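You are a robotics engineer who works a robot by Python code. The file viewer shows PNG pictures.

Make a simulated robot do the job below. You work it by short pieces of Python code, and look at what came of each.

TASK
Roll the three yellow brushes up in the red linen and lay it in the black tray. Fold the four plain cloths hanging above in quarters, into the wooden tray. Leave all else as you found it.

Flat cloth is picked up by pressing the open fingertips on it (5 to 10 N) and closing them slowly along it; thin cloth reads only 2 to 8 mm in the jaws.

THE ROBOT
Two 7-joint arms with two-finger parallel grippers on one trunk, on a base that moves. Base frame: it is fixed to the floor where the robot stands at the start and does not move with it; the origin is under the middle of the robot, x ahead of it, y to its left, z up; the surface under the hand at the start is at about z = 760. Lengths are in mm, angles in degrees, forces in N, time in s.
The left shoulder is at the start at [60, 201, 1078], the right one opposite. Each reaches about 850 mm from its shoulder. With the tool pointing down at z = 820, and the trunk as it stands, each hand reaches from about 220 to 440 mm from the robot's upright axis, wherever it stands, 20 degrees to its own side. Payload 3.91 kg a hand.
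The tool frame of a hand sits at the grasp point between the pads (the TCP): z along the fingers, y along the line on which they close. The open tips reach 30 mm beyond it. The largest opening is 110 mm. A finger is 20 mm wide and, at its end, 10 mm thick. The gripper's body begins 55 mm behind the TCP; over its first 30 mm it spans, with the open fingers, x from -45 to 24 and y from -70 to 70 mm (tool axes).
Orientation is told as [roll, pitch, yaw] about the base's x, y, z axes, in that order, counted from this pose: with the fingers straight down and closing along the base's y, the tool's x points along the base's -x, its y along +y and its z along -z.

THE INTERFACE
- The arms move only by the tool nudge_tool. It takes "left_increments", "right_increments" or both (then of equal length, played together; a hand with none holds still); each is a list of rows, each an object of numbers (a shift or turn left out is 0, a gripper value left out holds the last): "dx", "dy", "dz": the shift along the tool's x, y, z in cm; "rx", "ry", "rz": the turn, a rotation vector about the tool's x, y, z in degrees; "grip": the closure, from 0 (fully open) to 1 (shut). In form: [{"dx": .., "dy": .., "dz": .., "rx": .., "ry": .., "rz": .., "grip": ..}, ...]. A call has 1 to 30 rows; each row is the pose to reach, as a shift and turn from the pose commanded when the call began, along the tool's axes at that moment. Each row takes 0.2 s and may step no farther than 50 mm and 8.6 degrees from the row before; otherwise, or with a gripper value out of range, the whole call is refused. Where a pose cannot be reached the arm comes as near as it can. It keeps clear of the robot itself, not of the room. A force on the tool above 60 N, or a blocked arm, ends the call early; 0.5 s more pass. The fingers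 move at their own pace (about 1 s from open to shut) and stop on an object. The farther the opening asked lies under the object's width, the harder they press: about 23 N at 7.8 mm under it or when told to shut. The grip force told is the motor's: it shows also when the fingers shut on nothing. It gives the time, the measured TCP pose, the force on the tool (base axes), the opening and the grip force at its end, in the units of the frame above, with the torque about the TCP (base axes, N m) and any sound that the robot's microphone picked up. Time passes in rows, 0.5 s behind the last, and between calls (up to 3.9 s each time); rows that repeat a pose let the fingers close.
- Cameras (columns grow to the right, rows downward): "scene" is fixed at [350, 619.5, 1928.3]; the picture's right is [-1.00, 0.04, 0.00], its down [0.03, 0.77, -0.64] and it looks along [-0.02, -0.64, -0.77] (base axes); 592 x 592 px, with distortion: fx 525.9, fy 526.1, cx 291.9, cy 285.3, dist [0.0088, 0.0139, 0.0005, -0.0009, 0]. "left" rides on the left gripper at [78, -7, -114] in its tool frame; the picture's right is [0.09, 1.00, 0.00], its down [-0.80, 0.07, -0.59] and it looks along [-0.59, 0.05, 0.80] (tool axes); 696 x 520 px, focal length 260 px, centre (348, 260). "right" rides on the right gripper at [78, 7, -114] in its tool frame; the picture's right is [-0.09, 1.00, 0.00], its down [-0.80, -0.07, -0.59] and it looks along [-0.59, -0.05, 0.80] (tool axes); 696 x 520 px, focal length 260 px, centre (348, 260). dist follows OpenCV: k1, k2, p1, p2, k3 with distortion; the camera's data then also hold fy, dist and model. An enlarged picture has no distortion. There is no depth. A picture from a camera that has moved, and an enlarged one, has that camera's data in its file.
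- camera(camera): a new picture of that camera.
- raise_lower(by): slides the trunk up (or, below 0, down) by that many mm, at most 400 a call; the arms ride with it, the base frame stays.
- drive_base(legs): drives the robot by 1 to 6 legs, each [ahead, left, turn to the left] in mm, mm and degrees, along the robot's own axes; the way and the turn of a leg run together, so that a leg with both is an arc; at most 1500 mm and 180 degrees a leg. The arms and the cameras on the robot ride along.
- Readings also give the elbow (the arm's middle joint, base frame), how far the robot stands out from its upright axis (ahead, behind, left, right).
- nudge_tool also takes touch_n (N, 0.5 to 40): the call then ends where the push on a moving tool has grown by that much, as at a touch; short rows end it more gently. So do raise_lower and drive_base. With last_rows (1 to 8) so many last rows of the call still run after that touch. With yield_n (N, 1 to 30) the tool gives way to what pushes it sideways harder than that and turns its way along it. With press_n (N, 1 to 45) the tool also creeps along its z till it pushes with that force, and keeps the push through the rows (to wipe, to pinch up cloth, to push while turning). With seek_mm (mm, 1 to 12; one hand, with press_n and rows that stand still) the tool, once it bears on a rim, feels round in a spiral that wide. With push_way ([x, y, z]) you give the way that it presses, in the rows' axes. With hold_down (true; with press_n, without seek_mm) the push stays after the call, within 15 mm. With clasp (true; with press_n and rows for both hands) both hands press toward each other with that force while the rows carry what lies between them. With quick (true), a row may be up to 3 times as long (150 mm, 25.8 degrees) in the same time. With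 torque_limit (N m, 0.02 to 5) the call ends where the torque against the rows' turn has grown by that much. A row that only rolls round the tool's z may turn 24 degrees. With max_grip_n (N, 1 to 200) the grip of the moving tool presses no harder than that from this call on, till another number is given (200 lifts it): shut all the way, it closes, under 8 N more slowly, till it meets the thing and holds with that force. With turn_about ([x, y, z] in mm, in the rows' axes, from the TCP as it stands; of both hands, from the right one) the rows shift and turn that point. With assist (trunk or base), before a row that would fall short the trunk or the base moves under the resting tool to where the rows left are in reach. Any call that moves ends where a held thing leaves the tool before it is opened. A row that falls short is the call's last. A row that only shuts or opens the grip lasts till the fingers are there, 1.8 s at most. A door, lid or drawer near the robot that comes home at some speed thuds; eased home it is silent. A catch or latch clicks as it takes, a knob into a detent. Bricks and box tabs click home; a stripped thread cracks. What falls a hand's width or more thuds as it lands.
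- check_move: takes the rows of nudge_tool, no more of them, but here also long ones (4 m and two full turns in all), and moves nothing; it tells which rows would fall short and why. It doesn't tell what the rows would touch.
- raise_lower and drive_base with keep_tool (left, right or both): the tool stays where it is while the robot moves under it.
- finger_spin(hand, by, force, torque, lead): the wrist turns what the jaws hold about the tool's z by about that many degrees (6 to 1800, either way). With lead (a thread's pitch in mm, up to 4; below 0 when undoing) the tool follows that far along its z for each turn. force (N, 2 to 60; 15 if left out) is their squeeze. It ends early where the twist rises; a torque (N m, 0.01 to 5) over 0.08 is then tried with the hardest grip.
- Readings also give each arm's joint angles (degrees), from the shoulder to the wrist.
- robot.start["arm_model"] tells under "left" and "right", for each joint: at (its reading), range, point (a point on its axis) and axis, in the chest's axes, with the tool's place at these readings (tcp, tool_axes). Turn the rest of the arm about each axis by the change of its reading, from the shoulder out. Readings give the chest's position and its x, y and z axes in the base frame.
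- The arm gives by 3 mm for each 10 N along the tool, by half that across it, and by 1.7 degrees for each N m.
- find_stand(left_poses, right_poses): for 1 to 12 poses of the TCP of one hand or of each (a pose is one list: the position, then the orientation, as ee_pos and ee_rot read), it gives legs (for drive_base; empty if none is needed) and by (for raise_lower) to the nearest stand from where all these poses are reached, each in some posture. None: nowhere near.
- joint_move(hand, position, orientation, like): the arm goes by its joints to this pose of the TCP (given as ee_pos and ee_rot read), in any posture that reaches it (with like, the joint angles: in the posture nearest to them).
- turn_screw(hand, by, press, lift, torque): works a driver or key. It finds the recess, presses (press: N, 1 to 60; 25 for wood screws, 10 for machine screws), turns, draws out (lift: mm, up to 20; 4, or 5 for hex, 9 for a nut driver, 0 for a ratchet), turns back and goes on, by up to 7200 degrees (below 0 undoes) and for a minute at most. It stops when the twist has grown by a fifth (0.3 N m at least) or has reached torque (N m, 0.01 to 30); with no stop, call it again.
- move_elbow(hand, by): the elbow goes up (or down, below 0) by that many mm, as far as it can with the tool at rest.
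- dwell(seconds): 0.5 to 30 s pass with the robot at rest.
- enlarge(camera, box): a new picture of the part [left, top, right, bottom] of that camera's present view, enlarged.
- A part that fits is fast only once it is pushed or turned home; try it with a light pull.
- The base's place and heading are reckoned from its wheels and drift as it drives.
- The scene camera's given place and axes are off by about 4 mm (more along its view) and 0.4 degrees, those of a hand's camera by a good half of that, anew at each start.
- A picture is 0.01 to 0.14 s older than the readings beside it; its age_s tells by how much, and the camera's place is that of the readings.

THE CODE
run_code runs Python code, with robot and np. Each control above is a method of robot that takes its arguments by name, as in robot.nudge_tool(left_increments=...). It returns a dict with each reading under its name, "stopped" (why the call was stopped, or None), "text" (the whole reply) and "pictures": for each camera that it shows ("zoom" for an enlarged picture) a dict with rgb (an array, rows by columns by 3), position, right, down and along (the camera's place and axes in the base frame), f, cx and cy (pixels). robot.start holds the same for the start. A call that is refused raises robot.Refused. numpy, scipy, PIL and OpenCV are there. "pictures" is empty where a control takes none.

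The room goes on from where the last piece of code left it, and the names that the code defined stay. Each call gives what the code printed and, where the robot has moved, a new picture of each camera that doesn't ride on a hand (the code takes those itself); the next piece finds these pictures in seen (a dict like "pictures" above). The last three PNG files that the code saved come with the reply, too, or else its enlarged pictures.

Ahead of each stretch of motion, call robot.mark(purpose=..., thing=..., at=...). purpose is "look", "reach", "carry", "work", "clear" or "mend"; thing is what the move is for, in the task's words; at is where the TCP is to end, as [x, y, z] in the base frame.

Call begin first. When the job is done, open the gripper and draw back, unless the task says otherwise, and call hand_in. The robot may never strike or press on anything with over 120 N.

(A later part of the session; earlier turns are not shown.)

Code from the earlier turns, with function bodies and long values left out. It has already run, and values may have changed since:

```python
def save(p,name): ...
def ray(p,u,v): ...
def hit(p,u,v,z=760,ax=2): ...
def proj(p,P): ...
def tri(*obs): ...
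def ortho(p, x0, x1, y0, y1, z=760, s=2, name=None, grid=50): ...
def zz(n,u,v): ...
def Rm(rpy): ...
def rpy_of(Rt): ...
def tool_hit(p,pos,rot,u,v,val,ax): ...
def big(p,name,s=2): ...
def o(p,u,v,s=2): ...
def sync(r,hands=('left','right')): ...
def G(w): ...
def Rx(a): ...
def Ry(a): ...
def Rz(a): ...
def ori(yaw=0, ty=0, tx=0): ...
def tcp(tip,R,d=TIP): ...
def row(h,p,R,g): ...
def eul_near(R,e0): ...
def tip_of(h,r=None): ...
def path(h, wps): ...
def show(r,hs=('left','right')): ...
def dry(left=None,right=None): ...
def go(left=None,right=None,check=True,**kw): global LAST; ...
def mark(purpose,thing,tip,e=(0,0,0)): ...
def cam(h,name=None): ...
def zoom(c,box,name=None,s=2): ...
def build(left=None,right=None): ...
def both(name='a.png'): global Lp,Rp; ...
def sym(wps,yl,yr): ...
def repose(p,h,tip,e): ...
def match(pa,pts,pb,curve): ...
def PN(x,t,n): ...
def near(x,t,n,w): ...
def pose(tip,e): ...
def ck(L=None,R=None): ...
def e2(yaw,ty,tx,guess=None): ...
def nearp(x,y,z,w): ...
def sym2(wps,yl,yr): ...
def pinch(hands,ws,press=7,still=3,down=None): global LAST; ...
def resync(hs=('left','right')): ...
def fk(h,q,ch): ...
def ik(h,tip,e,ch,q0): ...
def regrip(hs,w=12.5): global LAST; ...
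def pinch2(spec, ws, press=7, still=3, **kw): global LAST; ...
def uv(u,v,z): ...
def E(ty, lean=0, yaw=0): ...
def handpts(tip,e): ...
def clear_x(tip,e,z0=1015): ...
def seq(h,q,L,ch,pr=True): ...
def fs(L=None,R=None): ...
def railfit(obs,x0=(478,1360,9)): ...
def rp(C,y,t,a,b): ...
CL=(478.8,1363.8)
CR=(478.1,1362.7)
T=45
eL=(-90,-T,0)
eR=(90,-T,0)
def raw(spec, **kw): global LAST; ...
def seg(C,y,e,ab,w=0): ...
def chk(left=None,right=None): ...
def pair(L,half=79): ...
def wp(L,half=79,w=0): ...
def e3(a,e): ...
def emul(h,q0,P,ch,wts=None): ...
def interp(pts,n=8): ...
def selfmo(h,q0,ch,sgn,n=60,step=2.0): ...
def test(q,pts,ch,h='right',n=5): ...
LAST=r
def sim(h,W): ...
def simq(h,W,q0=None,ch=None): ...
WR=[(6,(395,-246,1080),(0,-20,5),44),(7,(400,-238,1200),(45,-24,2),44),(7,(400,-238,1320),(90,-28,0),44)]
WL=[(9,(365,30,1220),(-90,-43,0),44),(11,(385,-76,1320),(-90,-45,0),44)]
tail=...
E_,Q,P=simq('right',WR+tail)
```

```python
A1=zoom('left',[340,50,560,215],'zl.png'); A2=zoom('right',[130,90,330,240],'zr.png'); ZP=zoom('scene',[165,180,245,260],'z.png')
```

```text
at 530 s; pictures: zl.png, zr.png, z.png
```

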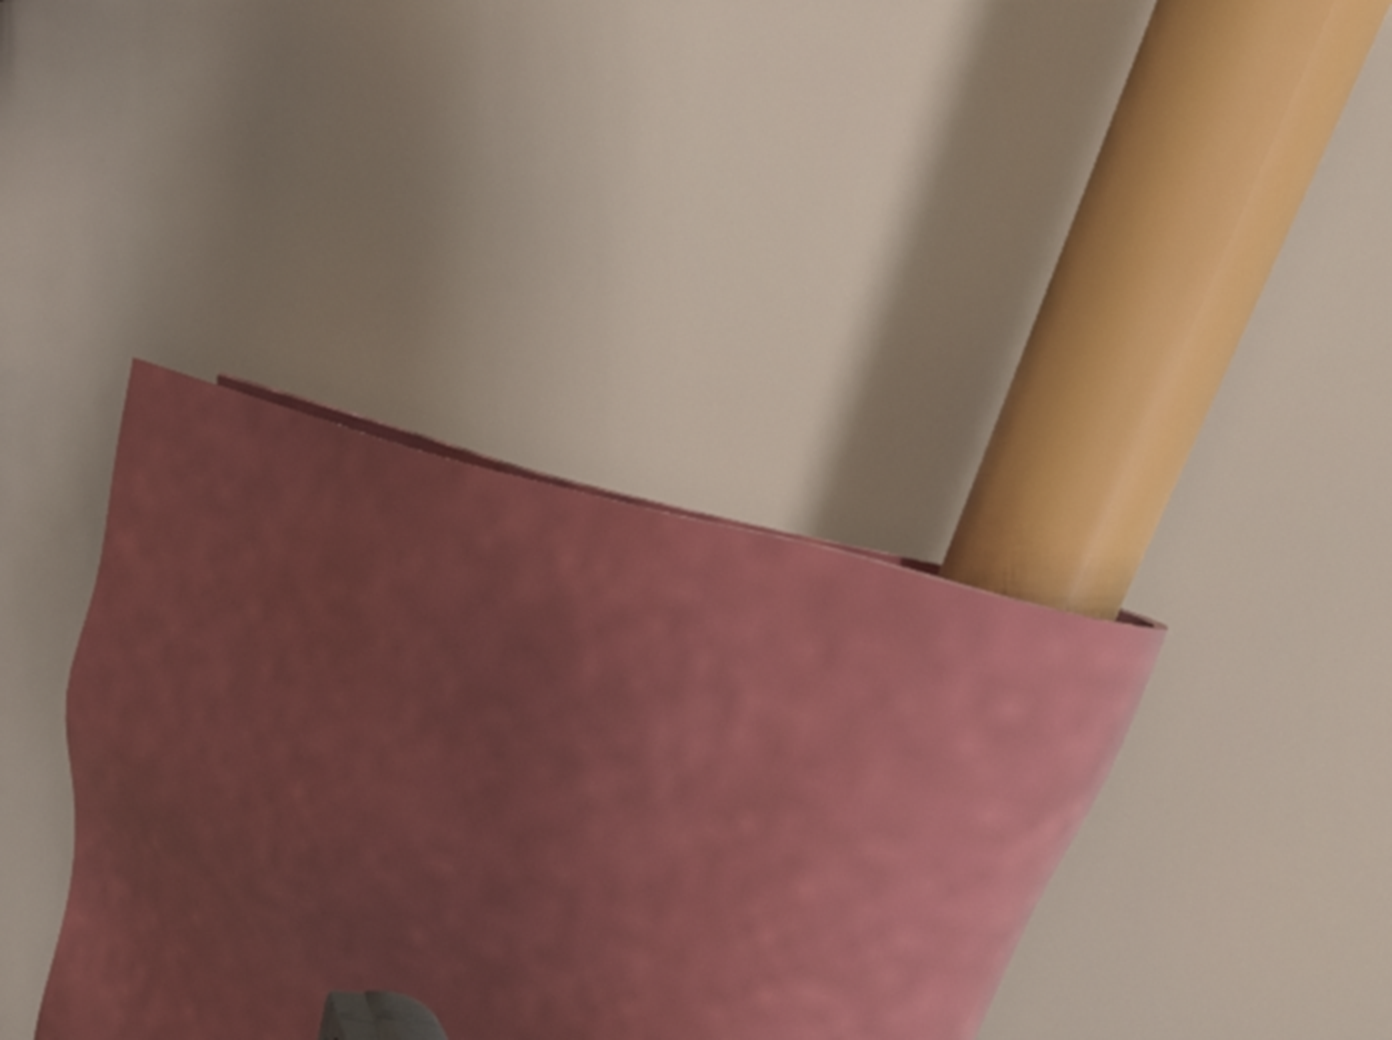

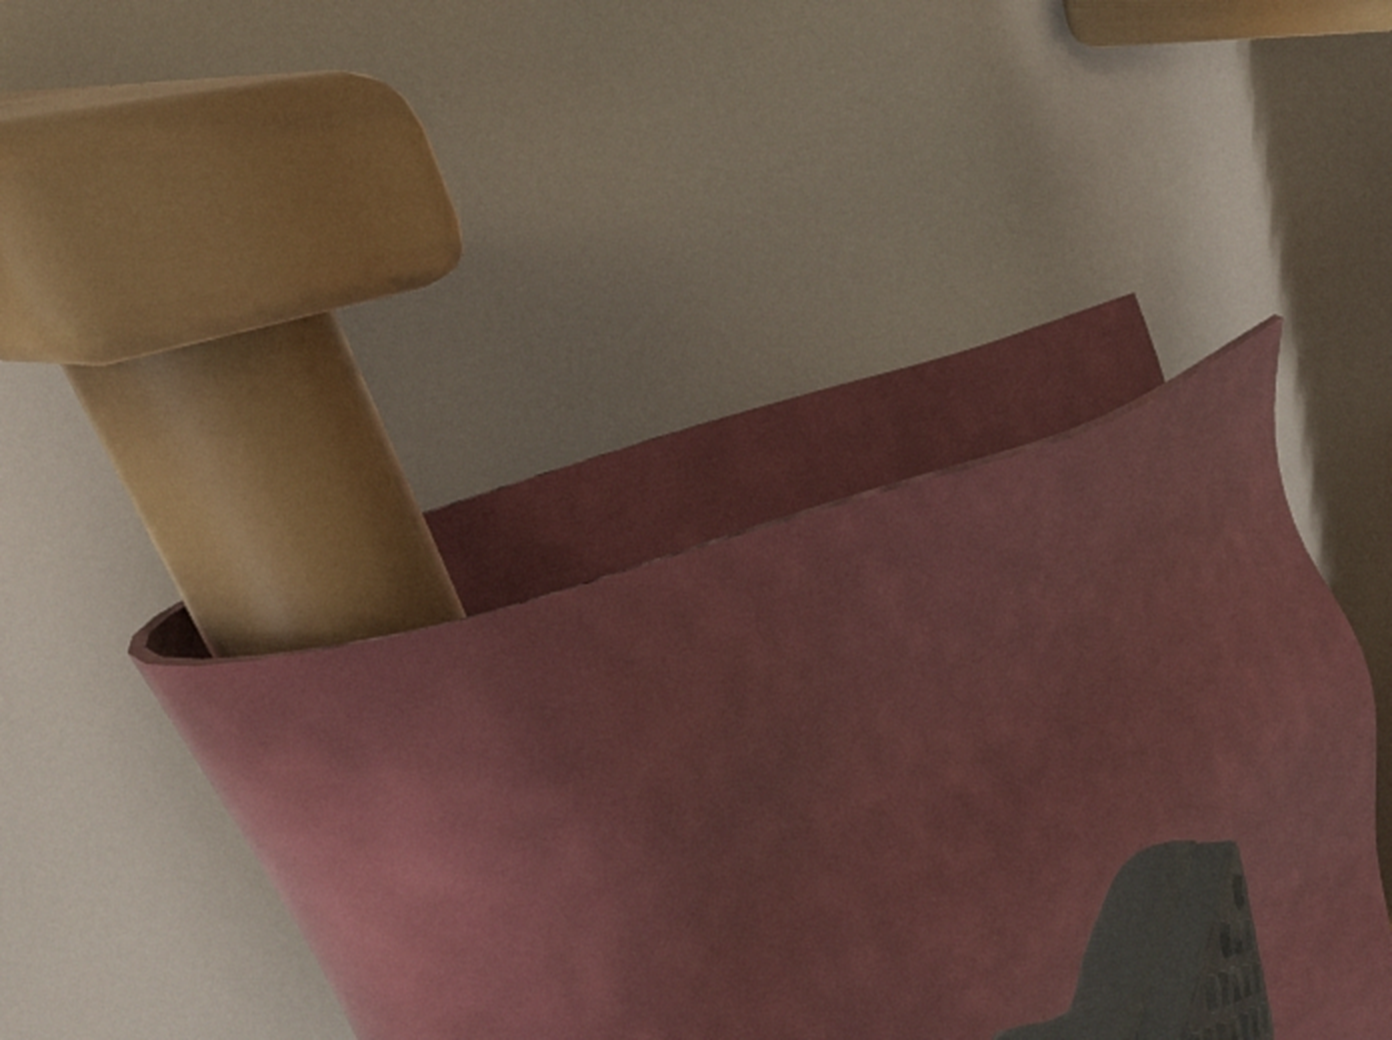

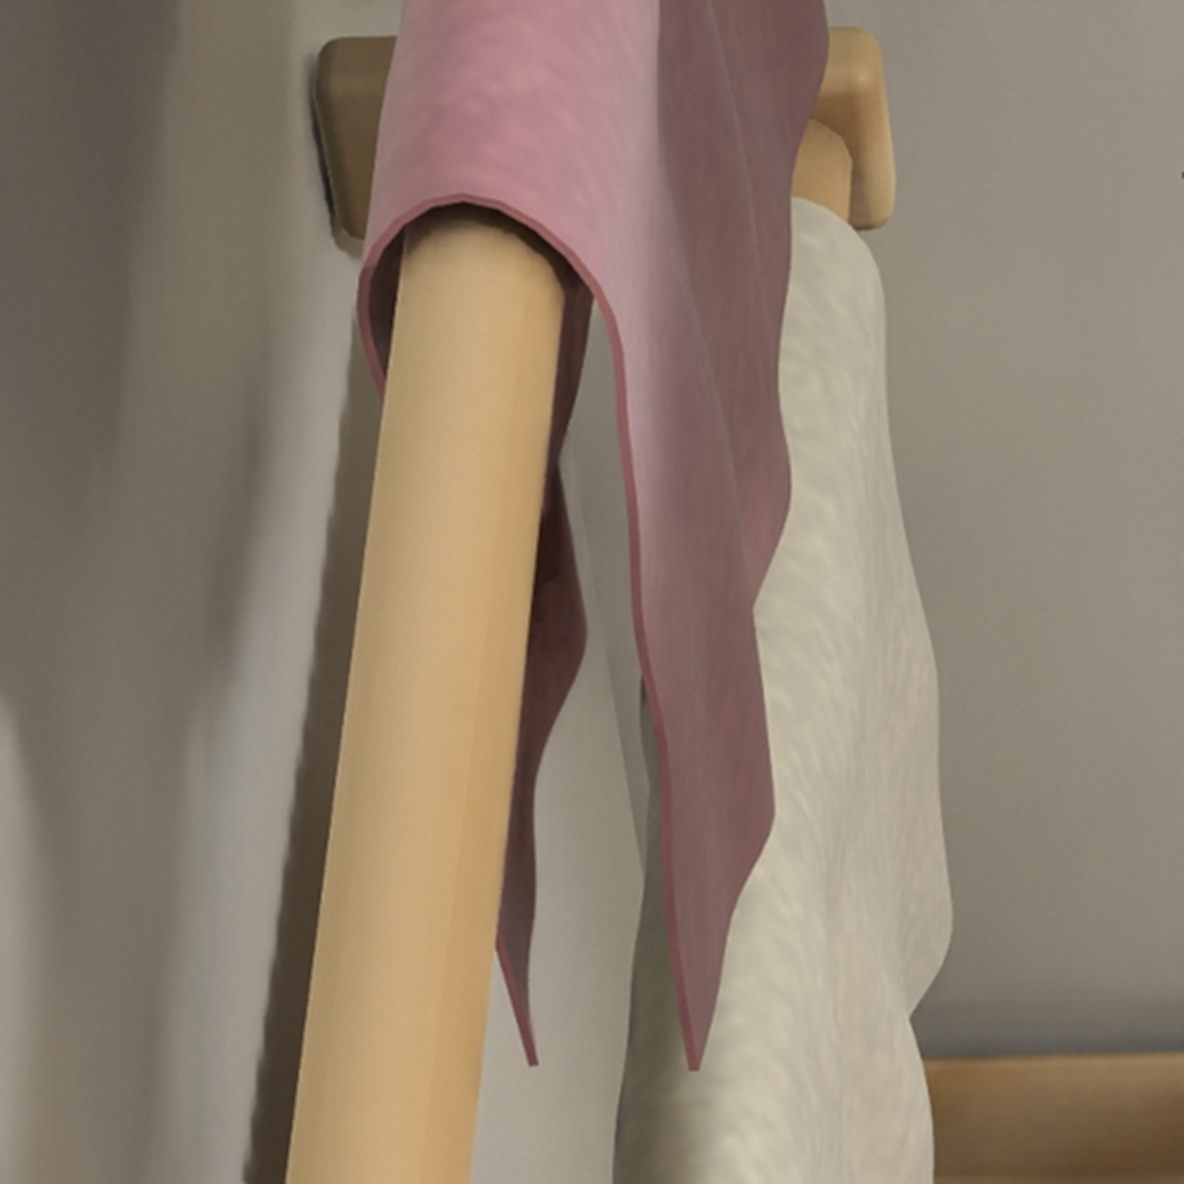

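```python
print('front L',tri(o(A1,134,358),o(ZP,695,1070)),'rear L',tri(o(A1,218,375),o(ZP,534,1065)))
print('edge L',hit(*o(A1,1167,627),478,ax=0),'edge R',hit(*o(A2,130,652),481,ax=0))
print('R corners',hit(*o(A2,1280,316),464,ax=0),hit(*o(A2,1134,294),490,ax=0))
WL=[(6,rp(CL,-80,T,-45,-8),eL,44)]; WR=[(6,rp(CR,-238,T,-45,-8),(90,-40,0),44)]
sim('right',WR)
r=go(left=WL,right=WR)
B1=zoom('left',[230,50,450,215],'zl.png'); B2=zoom('right',[260,70,480,235],'zr.png')
```

```text
front L (array([ 466.8,  -24.7, 1248.2]), [1.4, 1.4]) rear L (array([ 486.4,  -27.3, 1247. ]), [1.4, 1.4])
edge L [ 478.   -29.4 1377.3] edge R [ 481.  -275.4 1377. ]
R corners [ 464.  -271.7 1250.1] [ 490.  -272.8 1244.6]
right elb y -310..-299 x<=3 z>=1458 end [   3. -300. 1462.] qend [-56   4 -38  72 -26  71 -78] qmin [-56   2 -38  72 -26  71 -78] qmax [-56   4 -38  80 -25  75 -76]
left: tip [ 438.4  -79.  1391.7] eul [-90.3 -44.8  -0.2] F [ 0.  -0.1  0.1] w 44.2 gf 0.0 elb [ 183.  185. 1415.] q [-29  41  57  55 -83  97 -32]
right: tip [ 438.8 -236.4 1389. ] eul [ 90.  -40.   -0.1] F [0.7 0.4 0.2] w 42.5 gf 0.0 elb [   1. -302. 1461.] q [-56   4 -37  72 -27  71 -77]
t 531.3 stopped: None chest z 1137.5
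  >> ["left joints allow a turn about the tool's z of: [140.0, -200.0]", "right joints allow a turn about the tool's z of: [250.0, -90.0]", 'stops so far: 2']
at 531 s; pictures: scene, zl.png, zr.png
```

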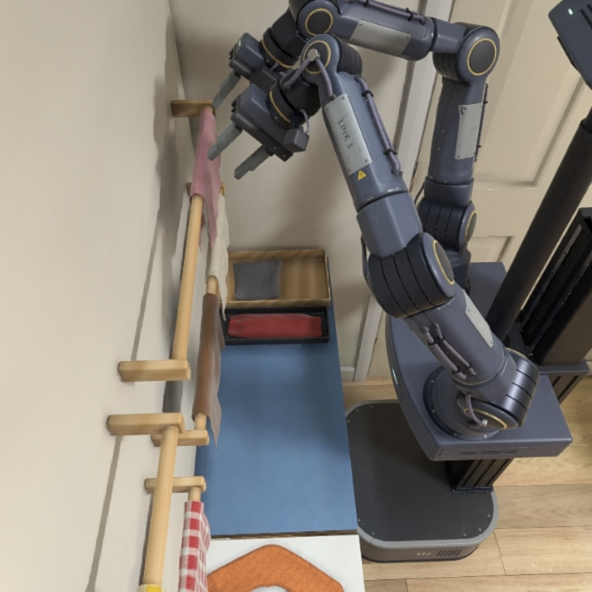

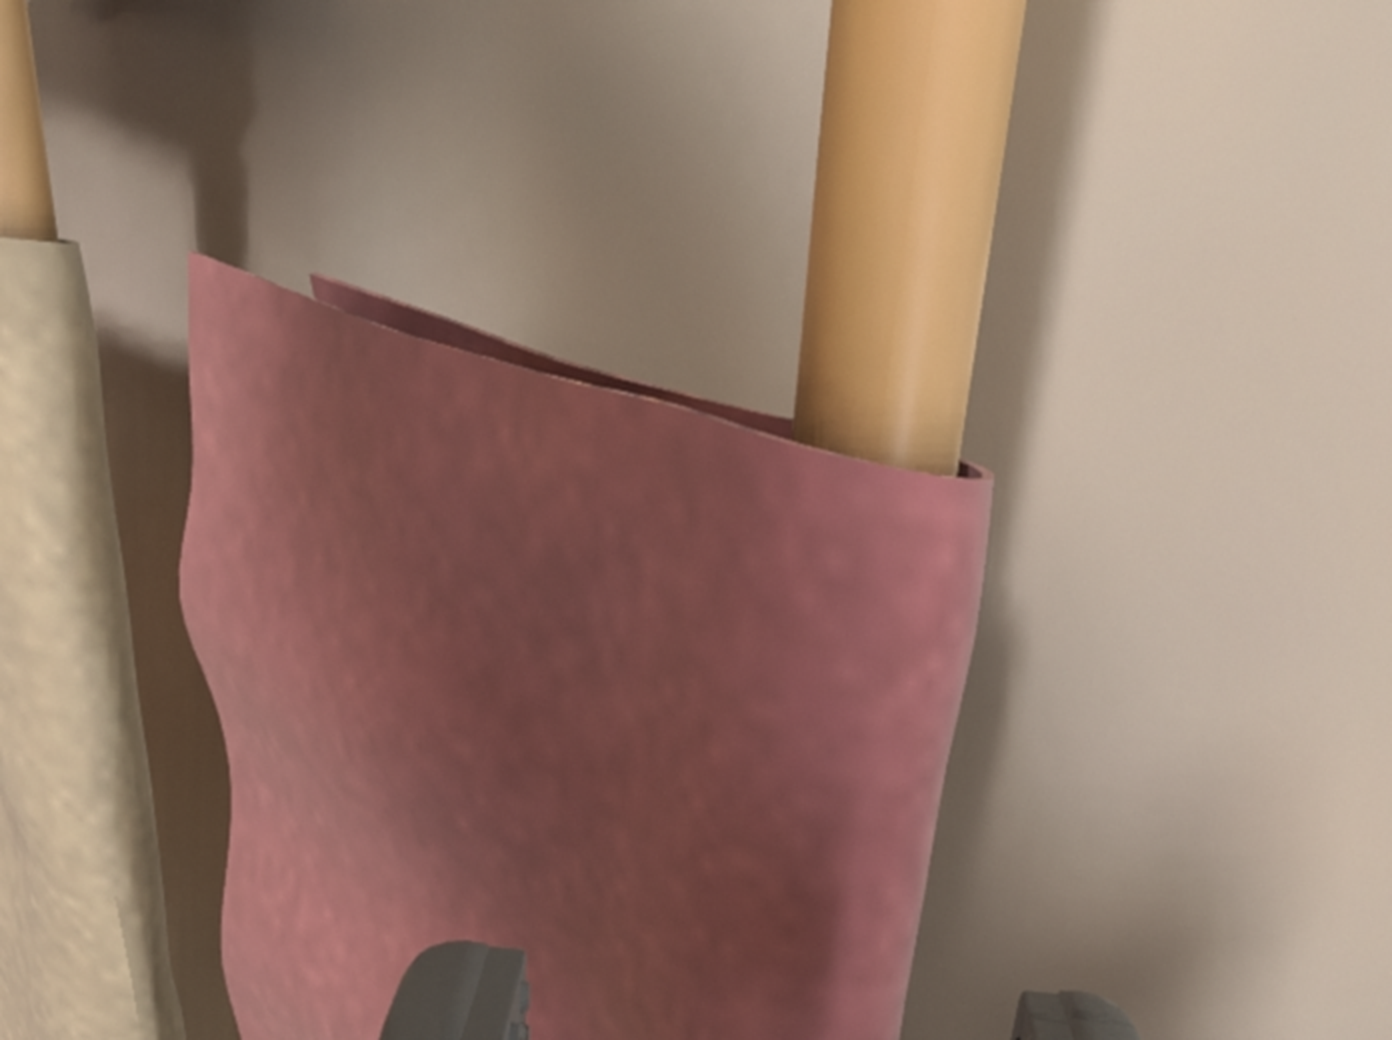

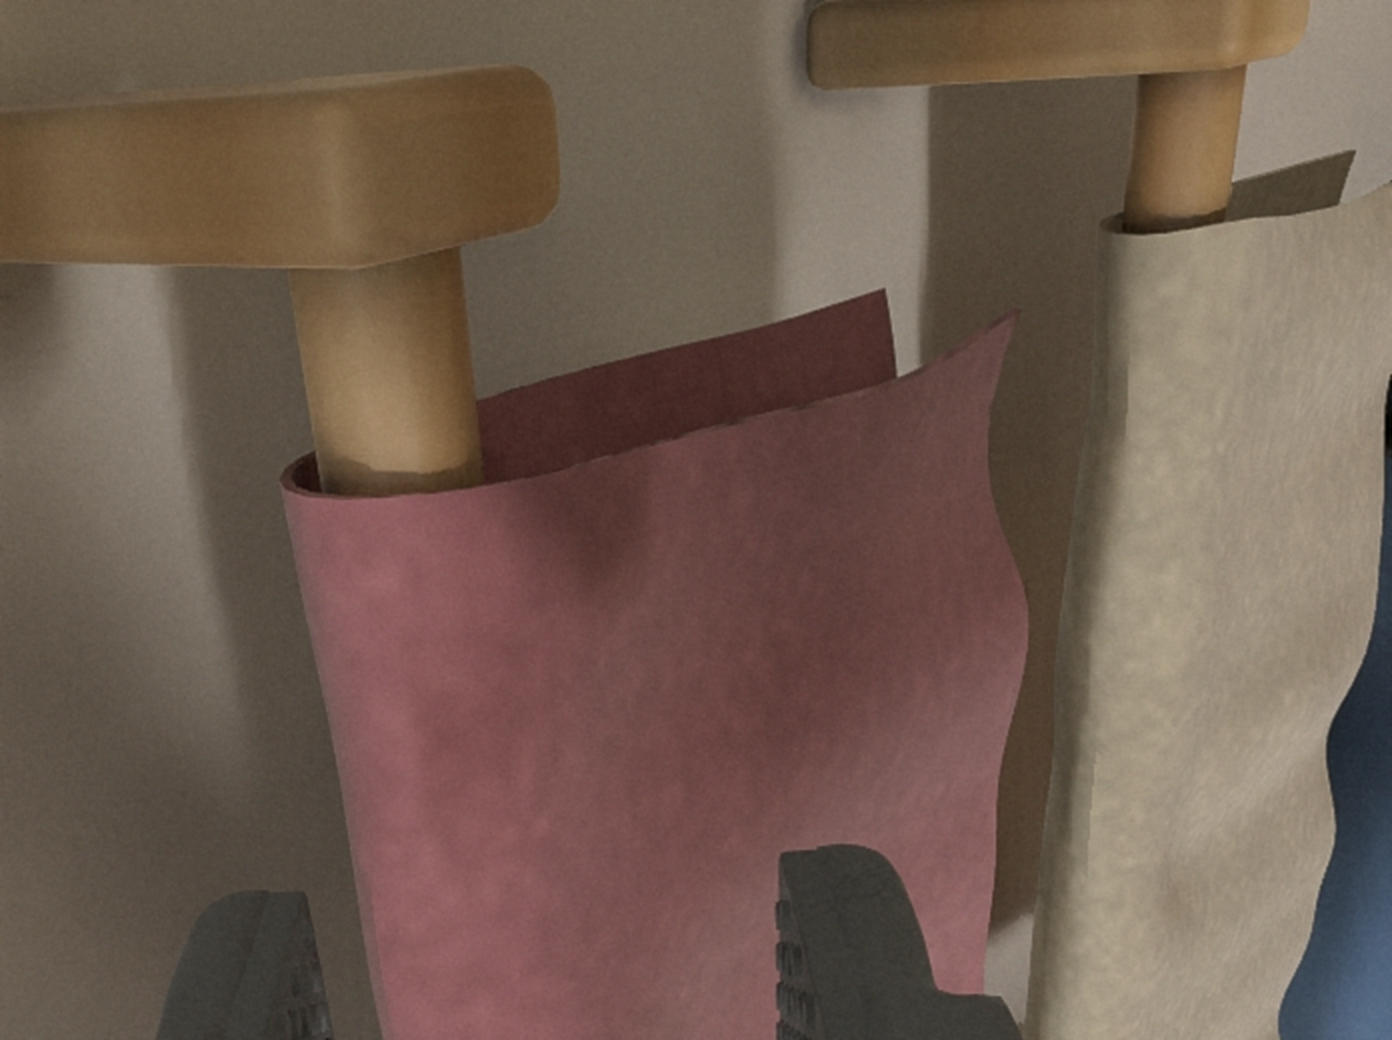

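```python
print('left',railfit([o(A1,1156,0),o(A1,942,574),o(A1,1388,0),o(A1,1116,620),o(B1,833,0),o(B1,793,436),o(B1,1025,0),o(B1,957,476)]))
print('right',railfit([o(A2,65,367),o(A2,212,657),o(A2,331,314),o(A2,465,615),o(B2,289,270),o(B2,322,490),o(B2,461,250),o(B2,485,482)]))
print('front L',tri(o(A1,134,358),o(B1,192,253)),'rear L',tri(o(A1,218,375),o(B1,311,273)))
print('front R',tri(o(A2,1280,316),o(B2,1018,310)),'rear R',tri(o(A2,1134,294),o(B2,884,289)))
```

```text
left (array([ 480.3, 1363. ,    8.8]), array([ 0.1, -0.2, -0.2,  0.1,  0. ,  0.1, -0. ,  0.1]))
right (array([ 476.3, 1364.3,    8.6]), array([-0.1,  0.2, -0. ,  0.1, -0.2,  0.1,  0. , -0.1]))
front L (array([ 470.1,  -24.4, 1243.7]), [0.0, 0.0]) rear L (array([ 489.4,  -26.8, 1243. ]), [0.2, 0.2])
front R (array([ 465. , -271.1, 1248.6]), [0.3, 0.3]) rear R (array([ 488.8, -272.9, 1246. ]), [0.2, 0.2])
at 531 s; pictures: none, as the robot has not moved
```

```python
def railgrip(CL,CR,yL,yR,dL,dR,pre=True):
    r=go(left=[(4,rp(CL,yL,T,-22,-4),eL,44),(5,rp(CL,yL,T,4+dL,-4),eL,44)],right=[(4,rp(CR,yR,T,-22,-4),eR,44),(5,rp(CR,yR,T,4+dR,-4),eR,44)])
    assert not r['stopped']
    def ab(d): return [(4+d,-4)]*2+[(4+d*k/5,-4) for k in (4,3,2,1,0)]+[(4,-2),(4,0),(3.5,0),(2,0),(0,0),(-2,0),(-3.5,0),(-5,0),(-6.5,0),(-8,0),(-9,0),(-10,0),(-11,0),(-12,0),(-13,0)]
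    return raw({'left':seg(CL,yL,eL,ab(dL)),'right':seg(CR,yR,eR,ab(dR))},max_grip_n=5)
CL=(479.8,1363.2); CR=(476.8,1363.8)
r=railgrip(CL,CR,-73.5,-231.5,13.5,14.5)
C1=zoom('left',[230,80,460,280],'zl.png'); C2=zoom('right',[250,80,480,280],'zr.png')
```

```text
left: tip [ 487.   -72.4 1349.7] eul [-90.1 -44.9  -0.1] F [-0.2  0.   0.1] w 44.2 gf 0.2 elb [ 206.  194. 1398.] q [-23  44  58  57 -85  91 -32]
right: tip [ 486.  -229.8 1347.4] eul [ 90.  -45.1  -0.2] F [0.9 0.6 0.2] w 42.5 gf 0.1 elb [  15. -288. 1465.] q [-51   7 -38  80 -25  55 -77]
t 533.5 stopped: None chest z 1138.3
  >> ["left joints allow a turn about the tool's z of: [140.0, -200.0]", "right joints allow a turn about the tool's z of: [300.0, -90.0]", 'stops so far: 2']
left: tip [ 467.9  -72.3 1374.8] eul [-90.3 -45.3  -0.3] F [ 0.2  0.  -0.2] w 15.0 gf 3.7 elb [ 194.  192. 1407.] q [-26  42  57  56 -84  93 -33]
right: tip [ 466.  -229.7 1373.1] eul [ 89.9 -45.   -0.2] F [0.8 0.6 0.5] w 2.4 gf 12.8 elb [   4. -299. 1462.] q [-54   4 -36  78 -28  61 -75]
t 540.1 stopped: None chest z 1138.3
  >> ["left joints allow a turn about the tool's z of: [140.0, -200.0]", "right joints allow a turn about the tool's z of: [250.0, -90.0]", 'stops so far: 2']
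at 541 s; pictures: scene, zl.png, zr.png
```

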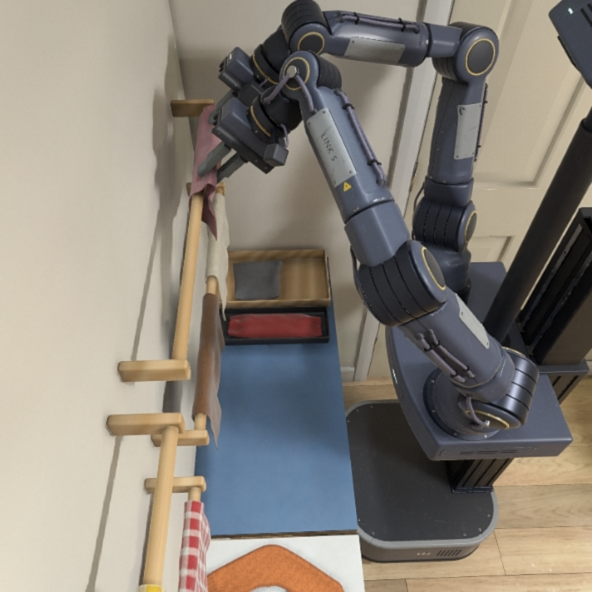

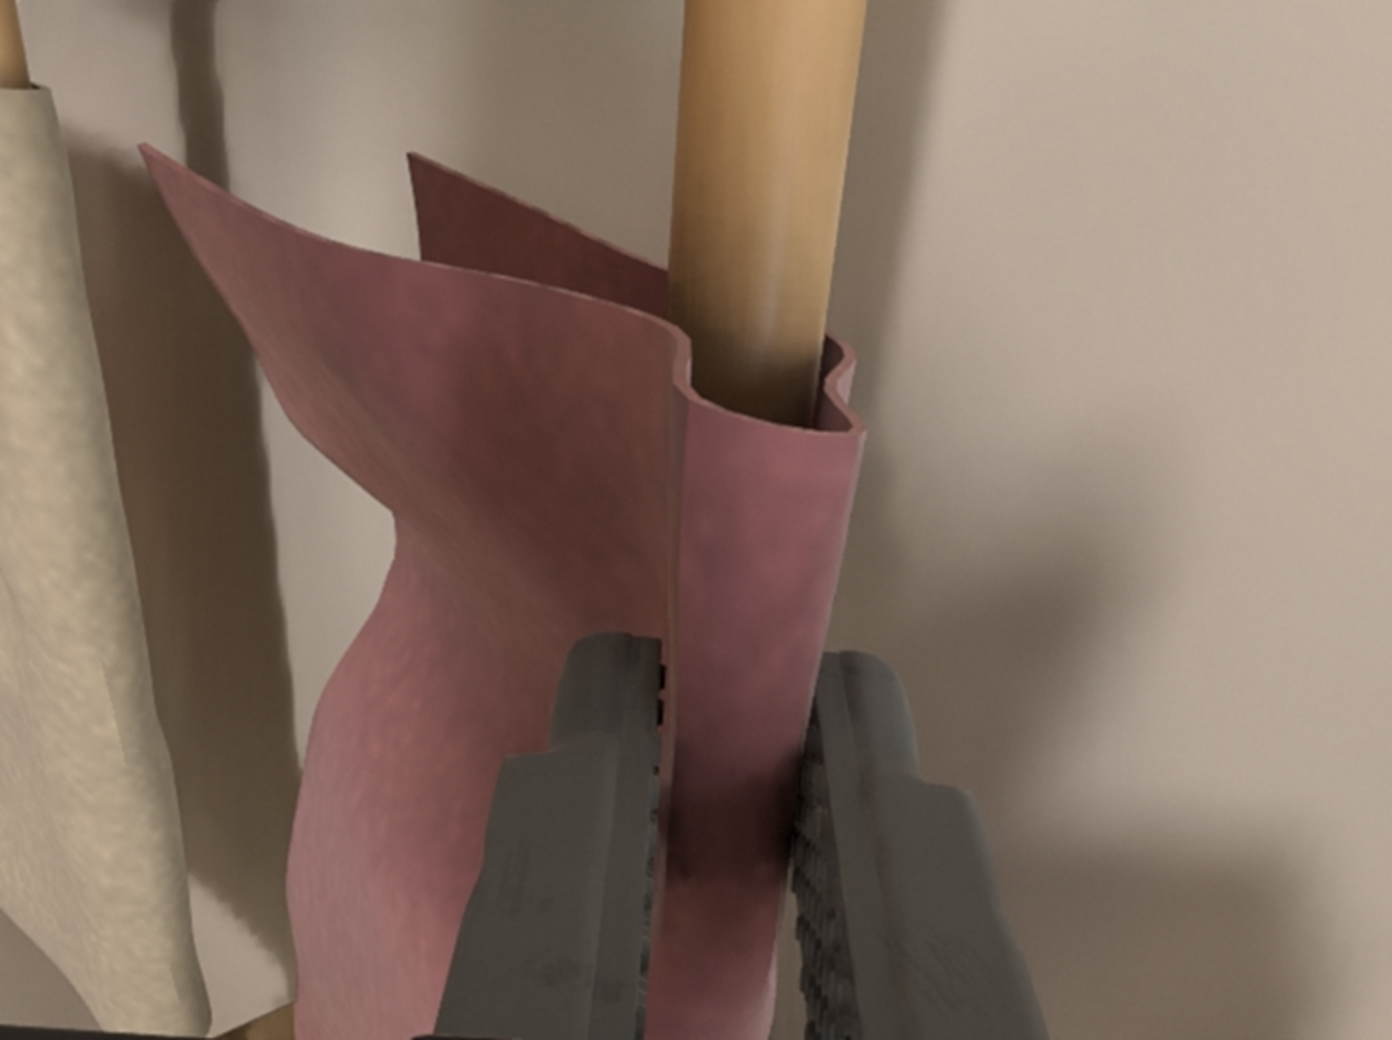

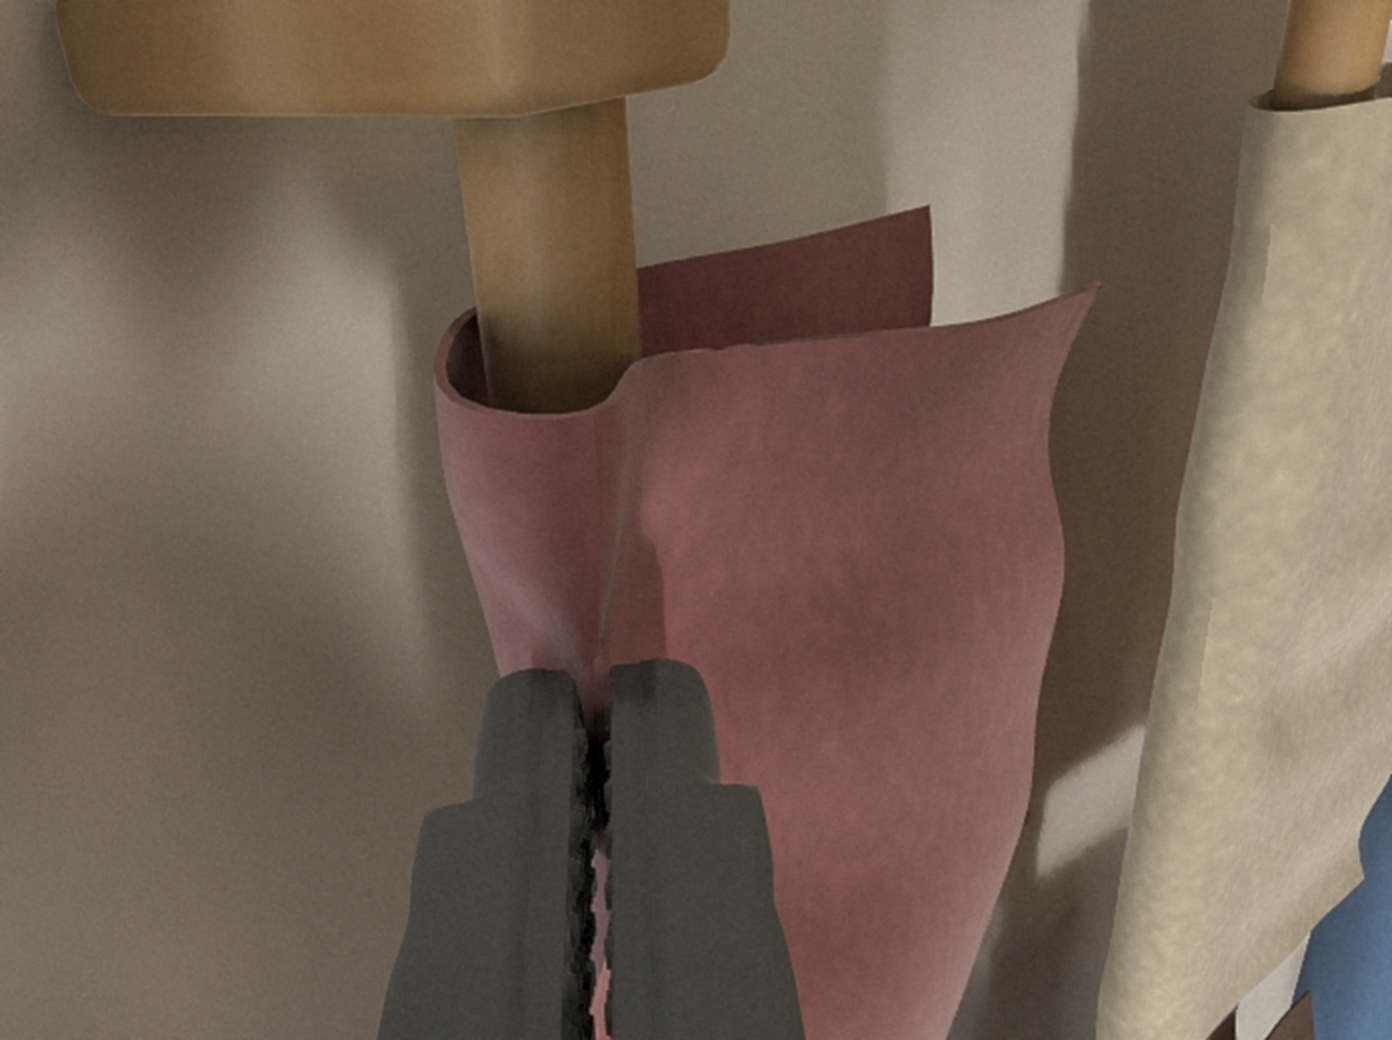

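```python
r=raw({'left':seg(CL,-73.5,eL,[(-13,0),(-13.5,0),(-14,0)])},max_grip_n=200)
C1=zoom('left',[230,80,460,280],'zl.png')
```

```text
left: tip [ 467.2  -72.2 1375. ] eul [-90.1 -45.1  -0.1] F [ 0.2 -0.3 -0.2] w 11.2 gf 22.9 elb [ 194.  191. 1408.] q [-26  42  57  56 -83  94 -33]
t 542.3 stopped: None chest z 1138.3
  >> ["left joints allow a turn about the tool's z of: [130.0, -200.0]", 'stops so far: 2']
at 543 s; pictures: scene, zl.png
```

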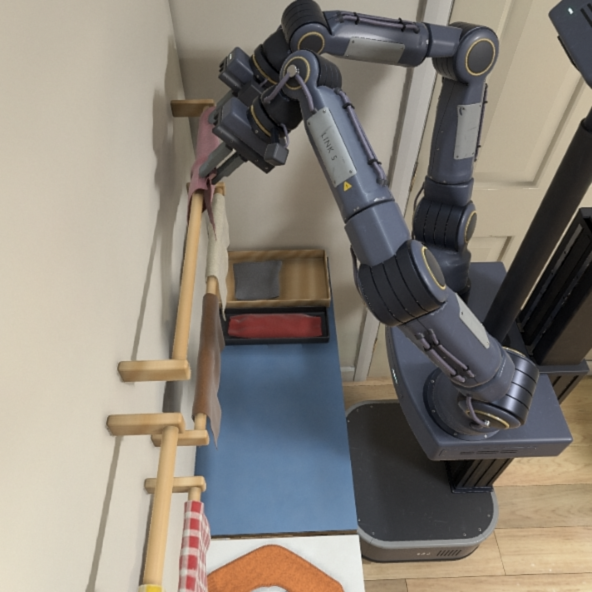

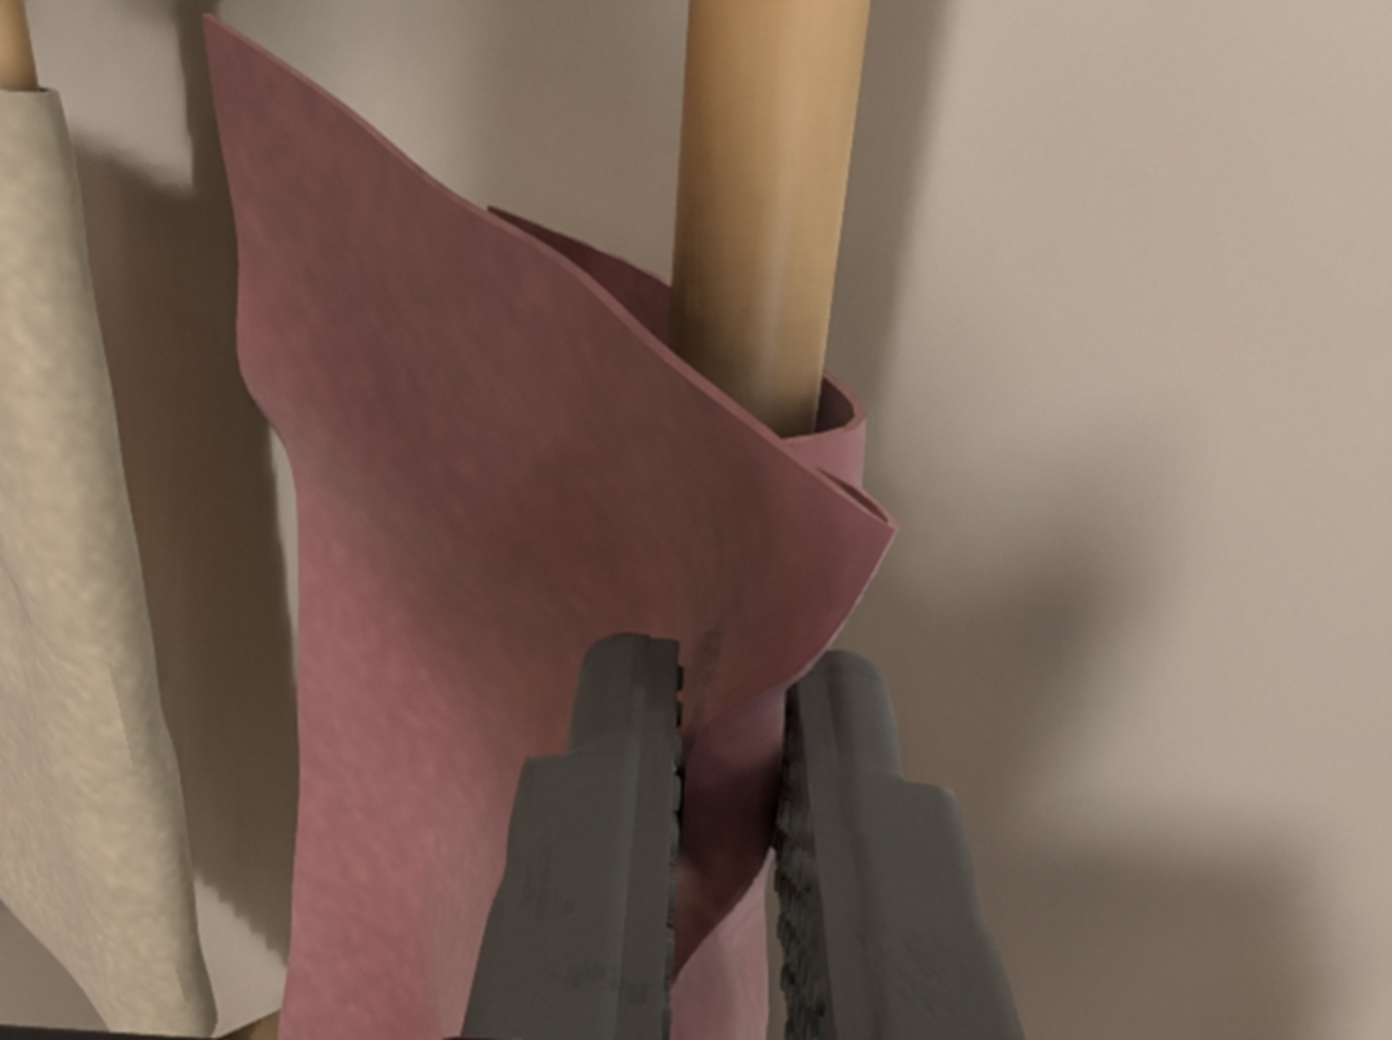

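```python
def wp2(L,half=78.5,w=0):
    return dict(left=[(n,(x,y+half,z),(-90,-tl,0),w) for n,x,y,z,tl,tr in L],right=[(n,(x,y-half,z),(90,-tr,0),w) for n,x,y,z,tl,tr in L])
A=[(3,447,-151,1391,44,40),(7,350,-130,1388,38,27),(7,380,-60,1260,36,27),(6,400,0,1150,35,33)]
W=wp2(A); qR_=sim('right',W['right']); qL_=sim('left',W['left']); dry(**W)
ch2=np.array(LAST['chest position'])-[0,0,200]
for h,q,s in (('left',qL_,1),('right',qR_,-1)):
    print(h,test(q,[((x,s*78.5,z),(-90*s,-t,0)) for x,z,t in [(400,950,34),(438,900,35),(374,828,37),(316,771,40),(300,795,39)]],ch2,h))
```

```text
right elb y -320..-237 x<=33 z>=1455 end [  34. -237. 1472.] qend [-61  16 -33 110 -37  41 -40] qmin [-62   0 -37  70 -37  41 -78] qmax [-53  16 -30 110 -25  92 -40]
left elb y 183..349 x<=193 z>=1407 end [ 125.  349. 1409.] qend [ 20  25  66 112 -72  64 -16] qmin [-28  25  57  53 -83  64 -34] qmax [ 20  43  69 112 -65 105 -16]
check: every row is in reach
left ('elb y 313..349 x<=230 z>=1145', 'qend', array([   9,   40,   53,  143, -108,   68,   34]), 'q5', np.float64(-117.0), np.float64(-73.0), 'maxstep', np.float64(5.0))
right ('elb y -228..31 x<=71 z>=1180', 'qend', array([-95,  54, -67, 143, -43, -12,  -5]), 'q5', np.float64(-52.0), np.float64(-38.0), 'maxstep', np.float64(6.0))
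at 543 s; pictures: scene
```

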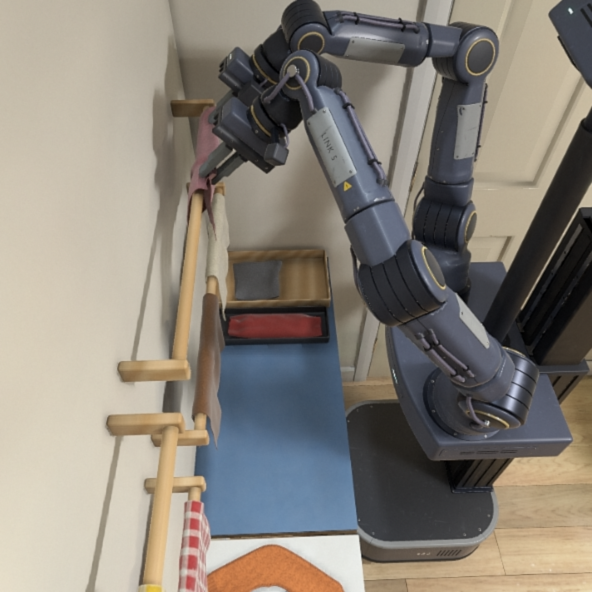

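```python
mark('carry','pink cloth',(330,79,772),(-90,-40,0))
r=go(**W,max_grip_n=9)
assert not r['stopped']
r=robot.raise_lower(by=-160); LAST=r; resync(); show(r)
both('a.png'); Z=zoom('scene',[200,290,350,450],'z.png')
```

```text
left: tip [ 398.3   78.5 1151.6] eul [-90.  -35.   -0.5] F [ 0.1 -0.1  0.1] w 13.3 gf 10.0 elb [ 109.  341. 1421.] q [ 17  22  62 112 -68  61 -17]
right: tip [ 398.8  -76.5 1150. ] eul [ 90.2 -33.1   0.2] F [0.7 0.5 0.5] w 2.4 gf 12.8 elb [  29. -234. 1472.] q [-65  16 -36 110 -36  41 -40]
t 548.5 stopped: None chest z 1138.1
  >> ["left joints allow a turn about the tool's z of: [160.0, -190.0]", "right joints allow a turn about the tool's z of: [230.0, -140.0]", 'stops so far: 2']
left: tip [398.   78.5 992. ] eul [-90.  -35.   -0.5] F [ 0.  -0.3 -0.1] w 13.3 gf 10.0 elb [ 109.  342. 1261.] q [ 17  22  62 112 -68  61 -17]
right: tip [399.4 -77.1 990. ] eul [ 90.2 -33.1   0.2] F [ 0.7  0.6 -0.1] w 2.4 gf 12.7 elb [  28. -232. 1313.] q [-66  16 -37 110 -35  40 -41]
t 551.0 stopped: None chest z 977.9
  >> ['stops so far: 2']
at 552 s; pictures: scene, a.png, z.png
```

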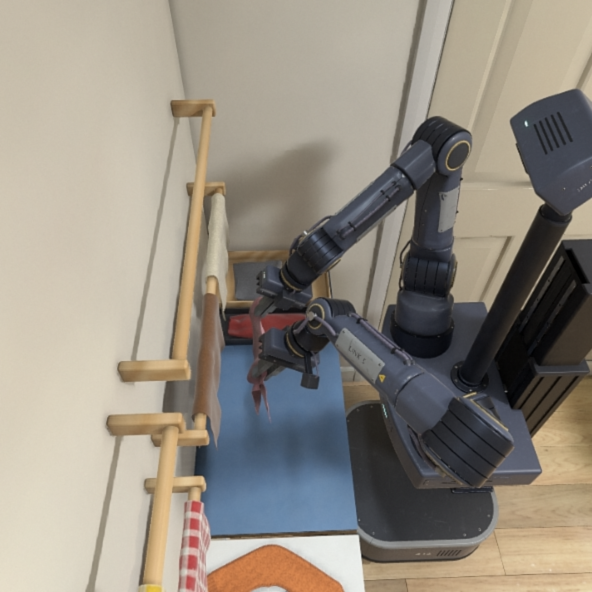

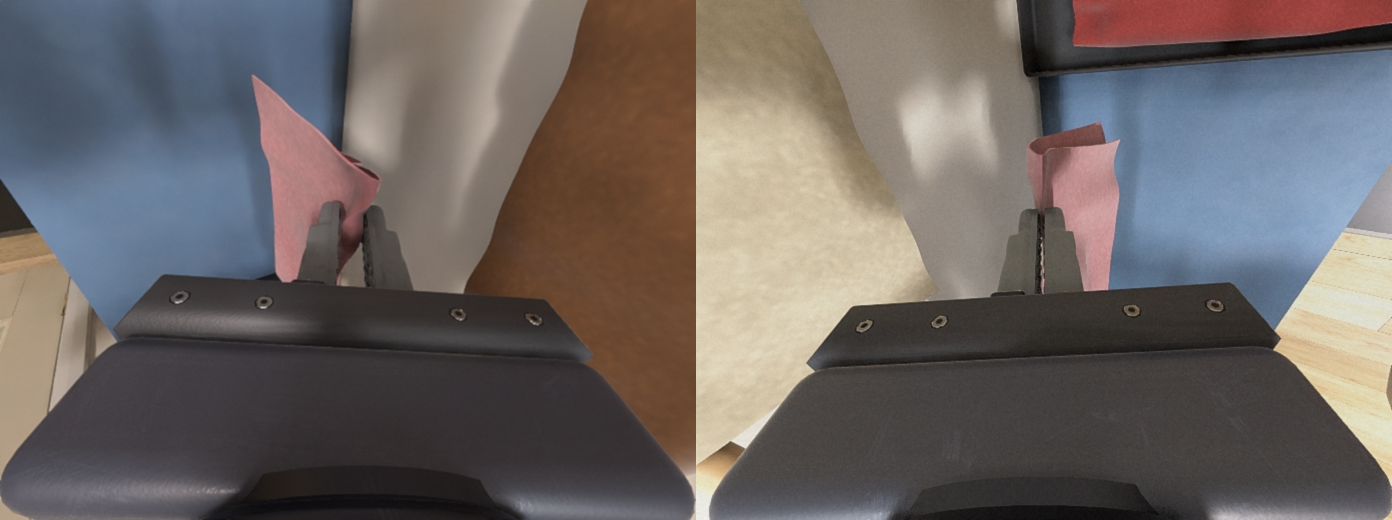

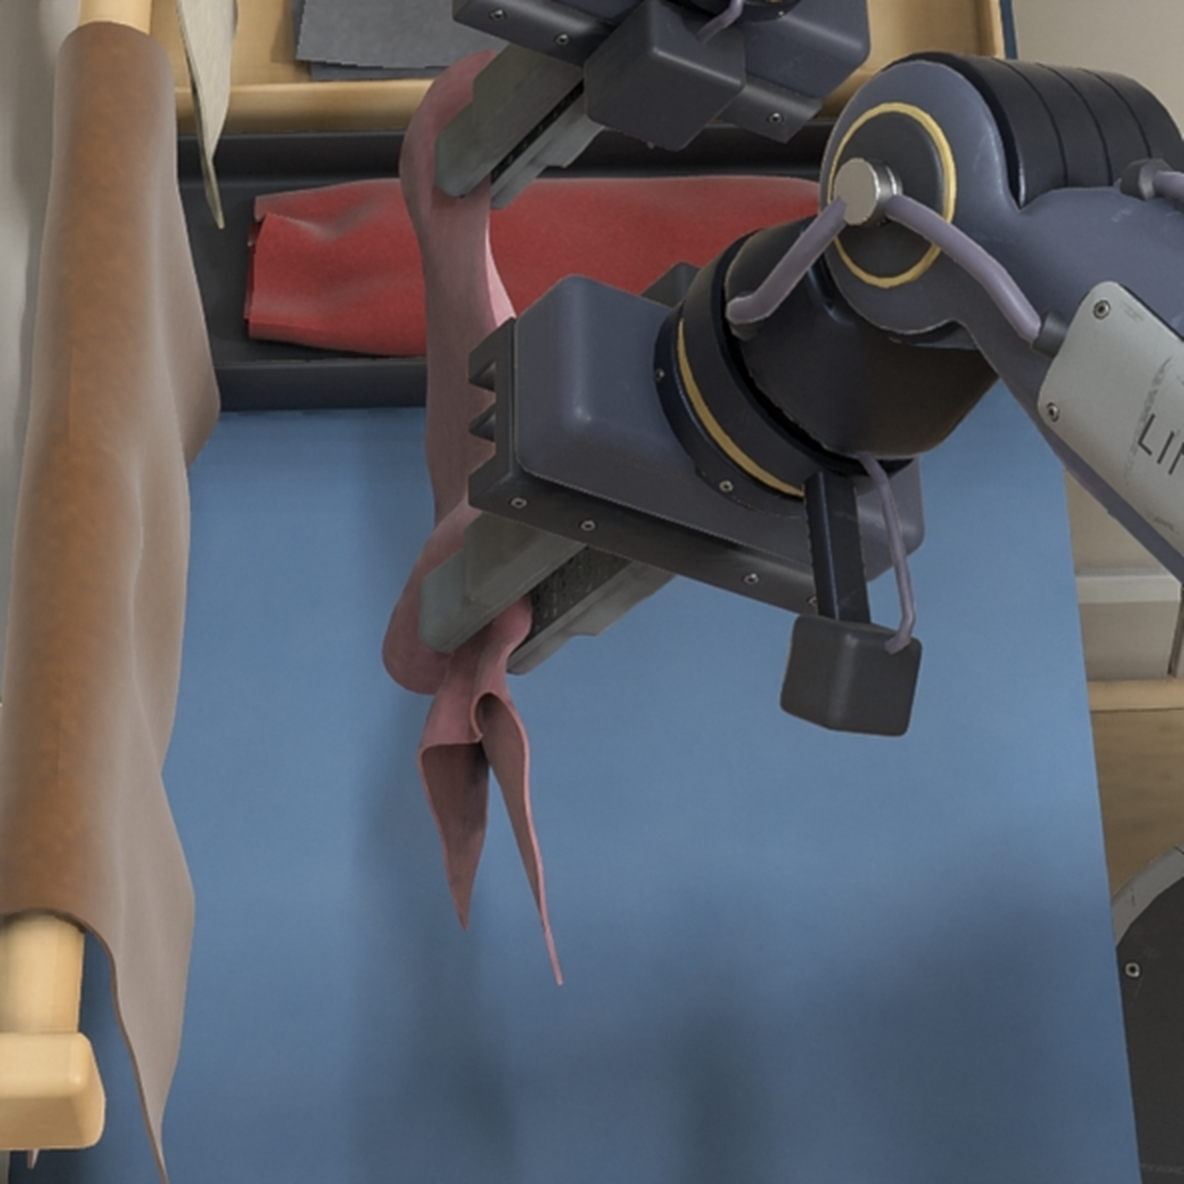

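```python
A=[(4,428,0,925,38,38),(3,462,0,897,42,42),(4,428,0,874,40,40),(4,385,0,834,39,39),(4,345,0,792,40,40),(3,327,0,774,40,40)]
W=wp2(A); sim('right',W['right']); sim('left',W['left']); print(max(clear_x(v[:3],v[3:6],1022) or 0 for v in path('left',W['left'])))
r=go(**W,max_grip_n=4)
both('a.png'); Z=zoom('scene',[210,320,350,460],'z.png')
```

```text
right elb y -221..57 x<=84 z>=1190 end [  25.   57. 1191.] qend [-83  71 -59 140 -25 -27 -15] qmin [-83  19 -61 112 -45 -27 -40] qmax [-63  71 -38 140 -25  36 -15]
left elb y 301..341 x<=257 z>=1156 end [ 257.  301. 1157.] qend [   7   53   40  140 -126   71   41] qmin [   7   24   40  113 -126   54  -15] qmax [ 16  53  60 140 -72  71  41]
441
left: tip [327.2  79.6 773.8] eul [-90.1 -39.8  -0.1] F [ 0.2 -0.2 -0.2] w 13.9 gf 5.2 elb [ 257.  301. 1159.] q [   7   53   40  140 -126   70   41]
right: tip [326.3 -79.4 774.2] eul [ 89.6 -39.9  -0.7] F [1.  0.5 0.3] w 2.4 gf 12.7 elb [  21.   59. 1190.] q [-84  71 -59 140 -25 -26 -14]
t 556.3 stopped: None chest z 977.9
  >> ["left joints allow a turn about the tool's z of: [250.0, -170.0]", "right joints allow a turn about the tool's z of: [350.0, -70.0]", 'stops so far: 2']
at 556 s; pictures: scene, a.png, z.png
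```

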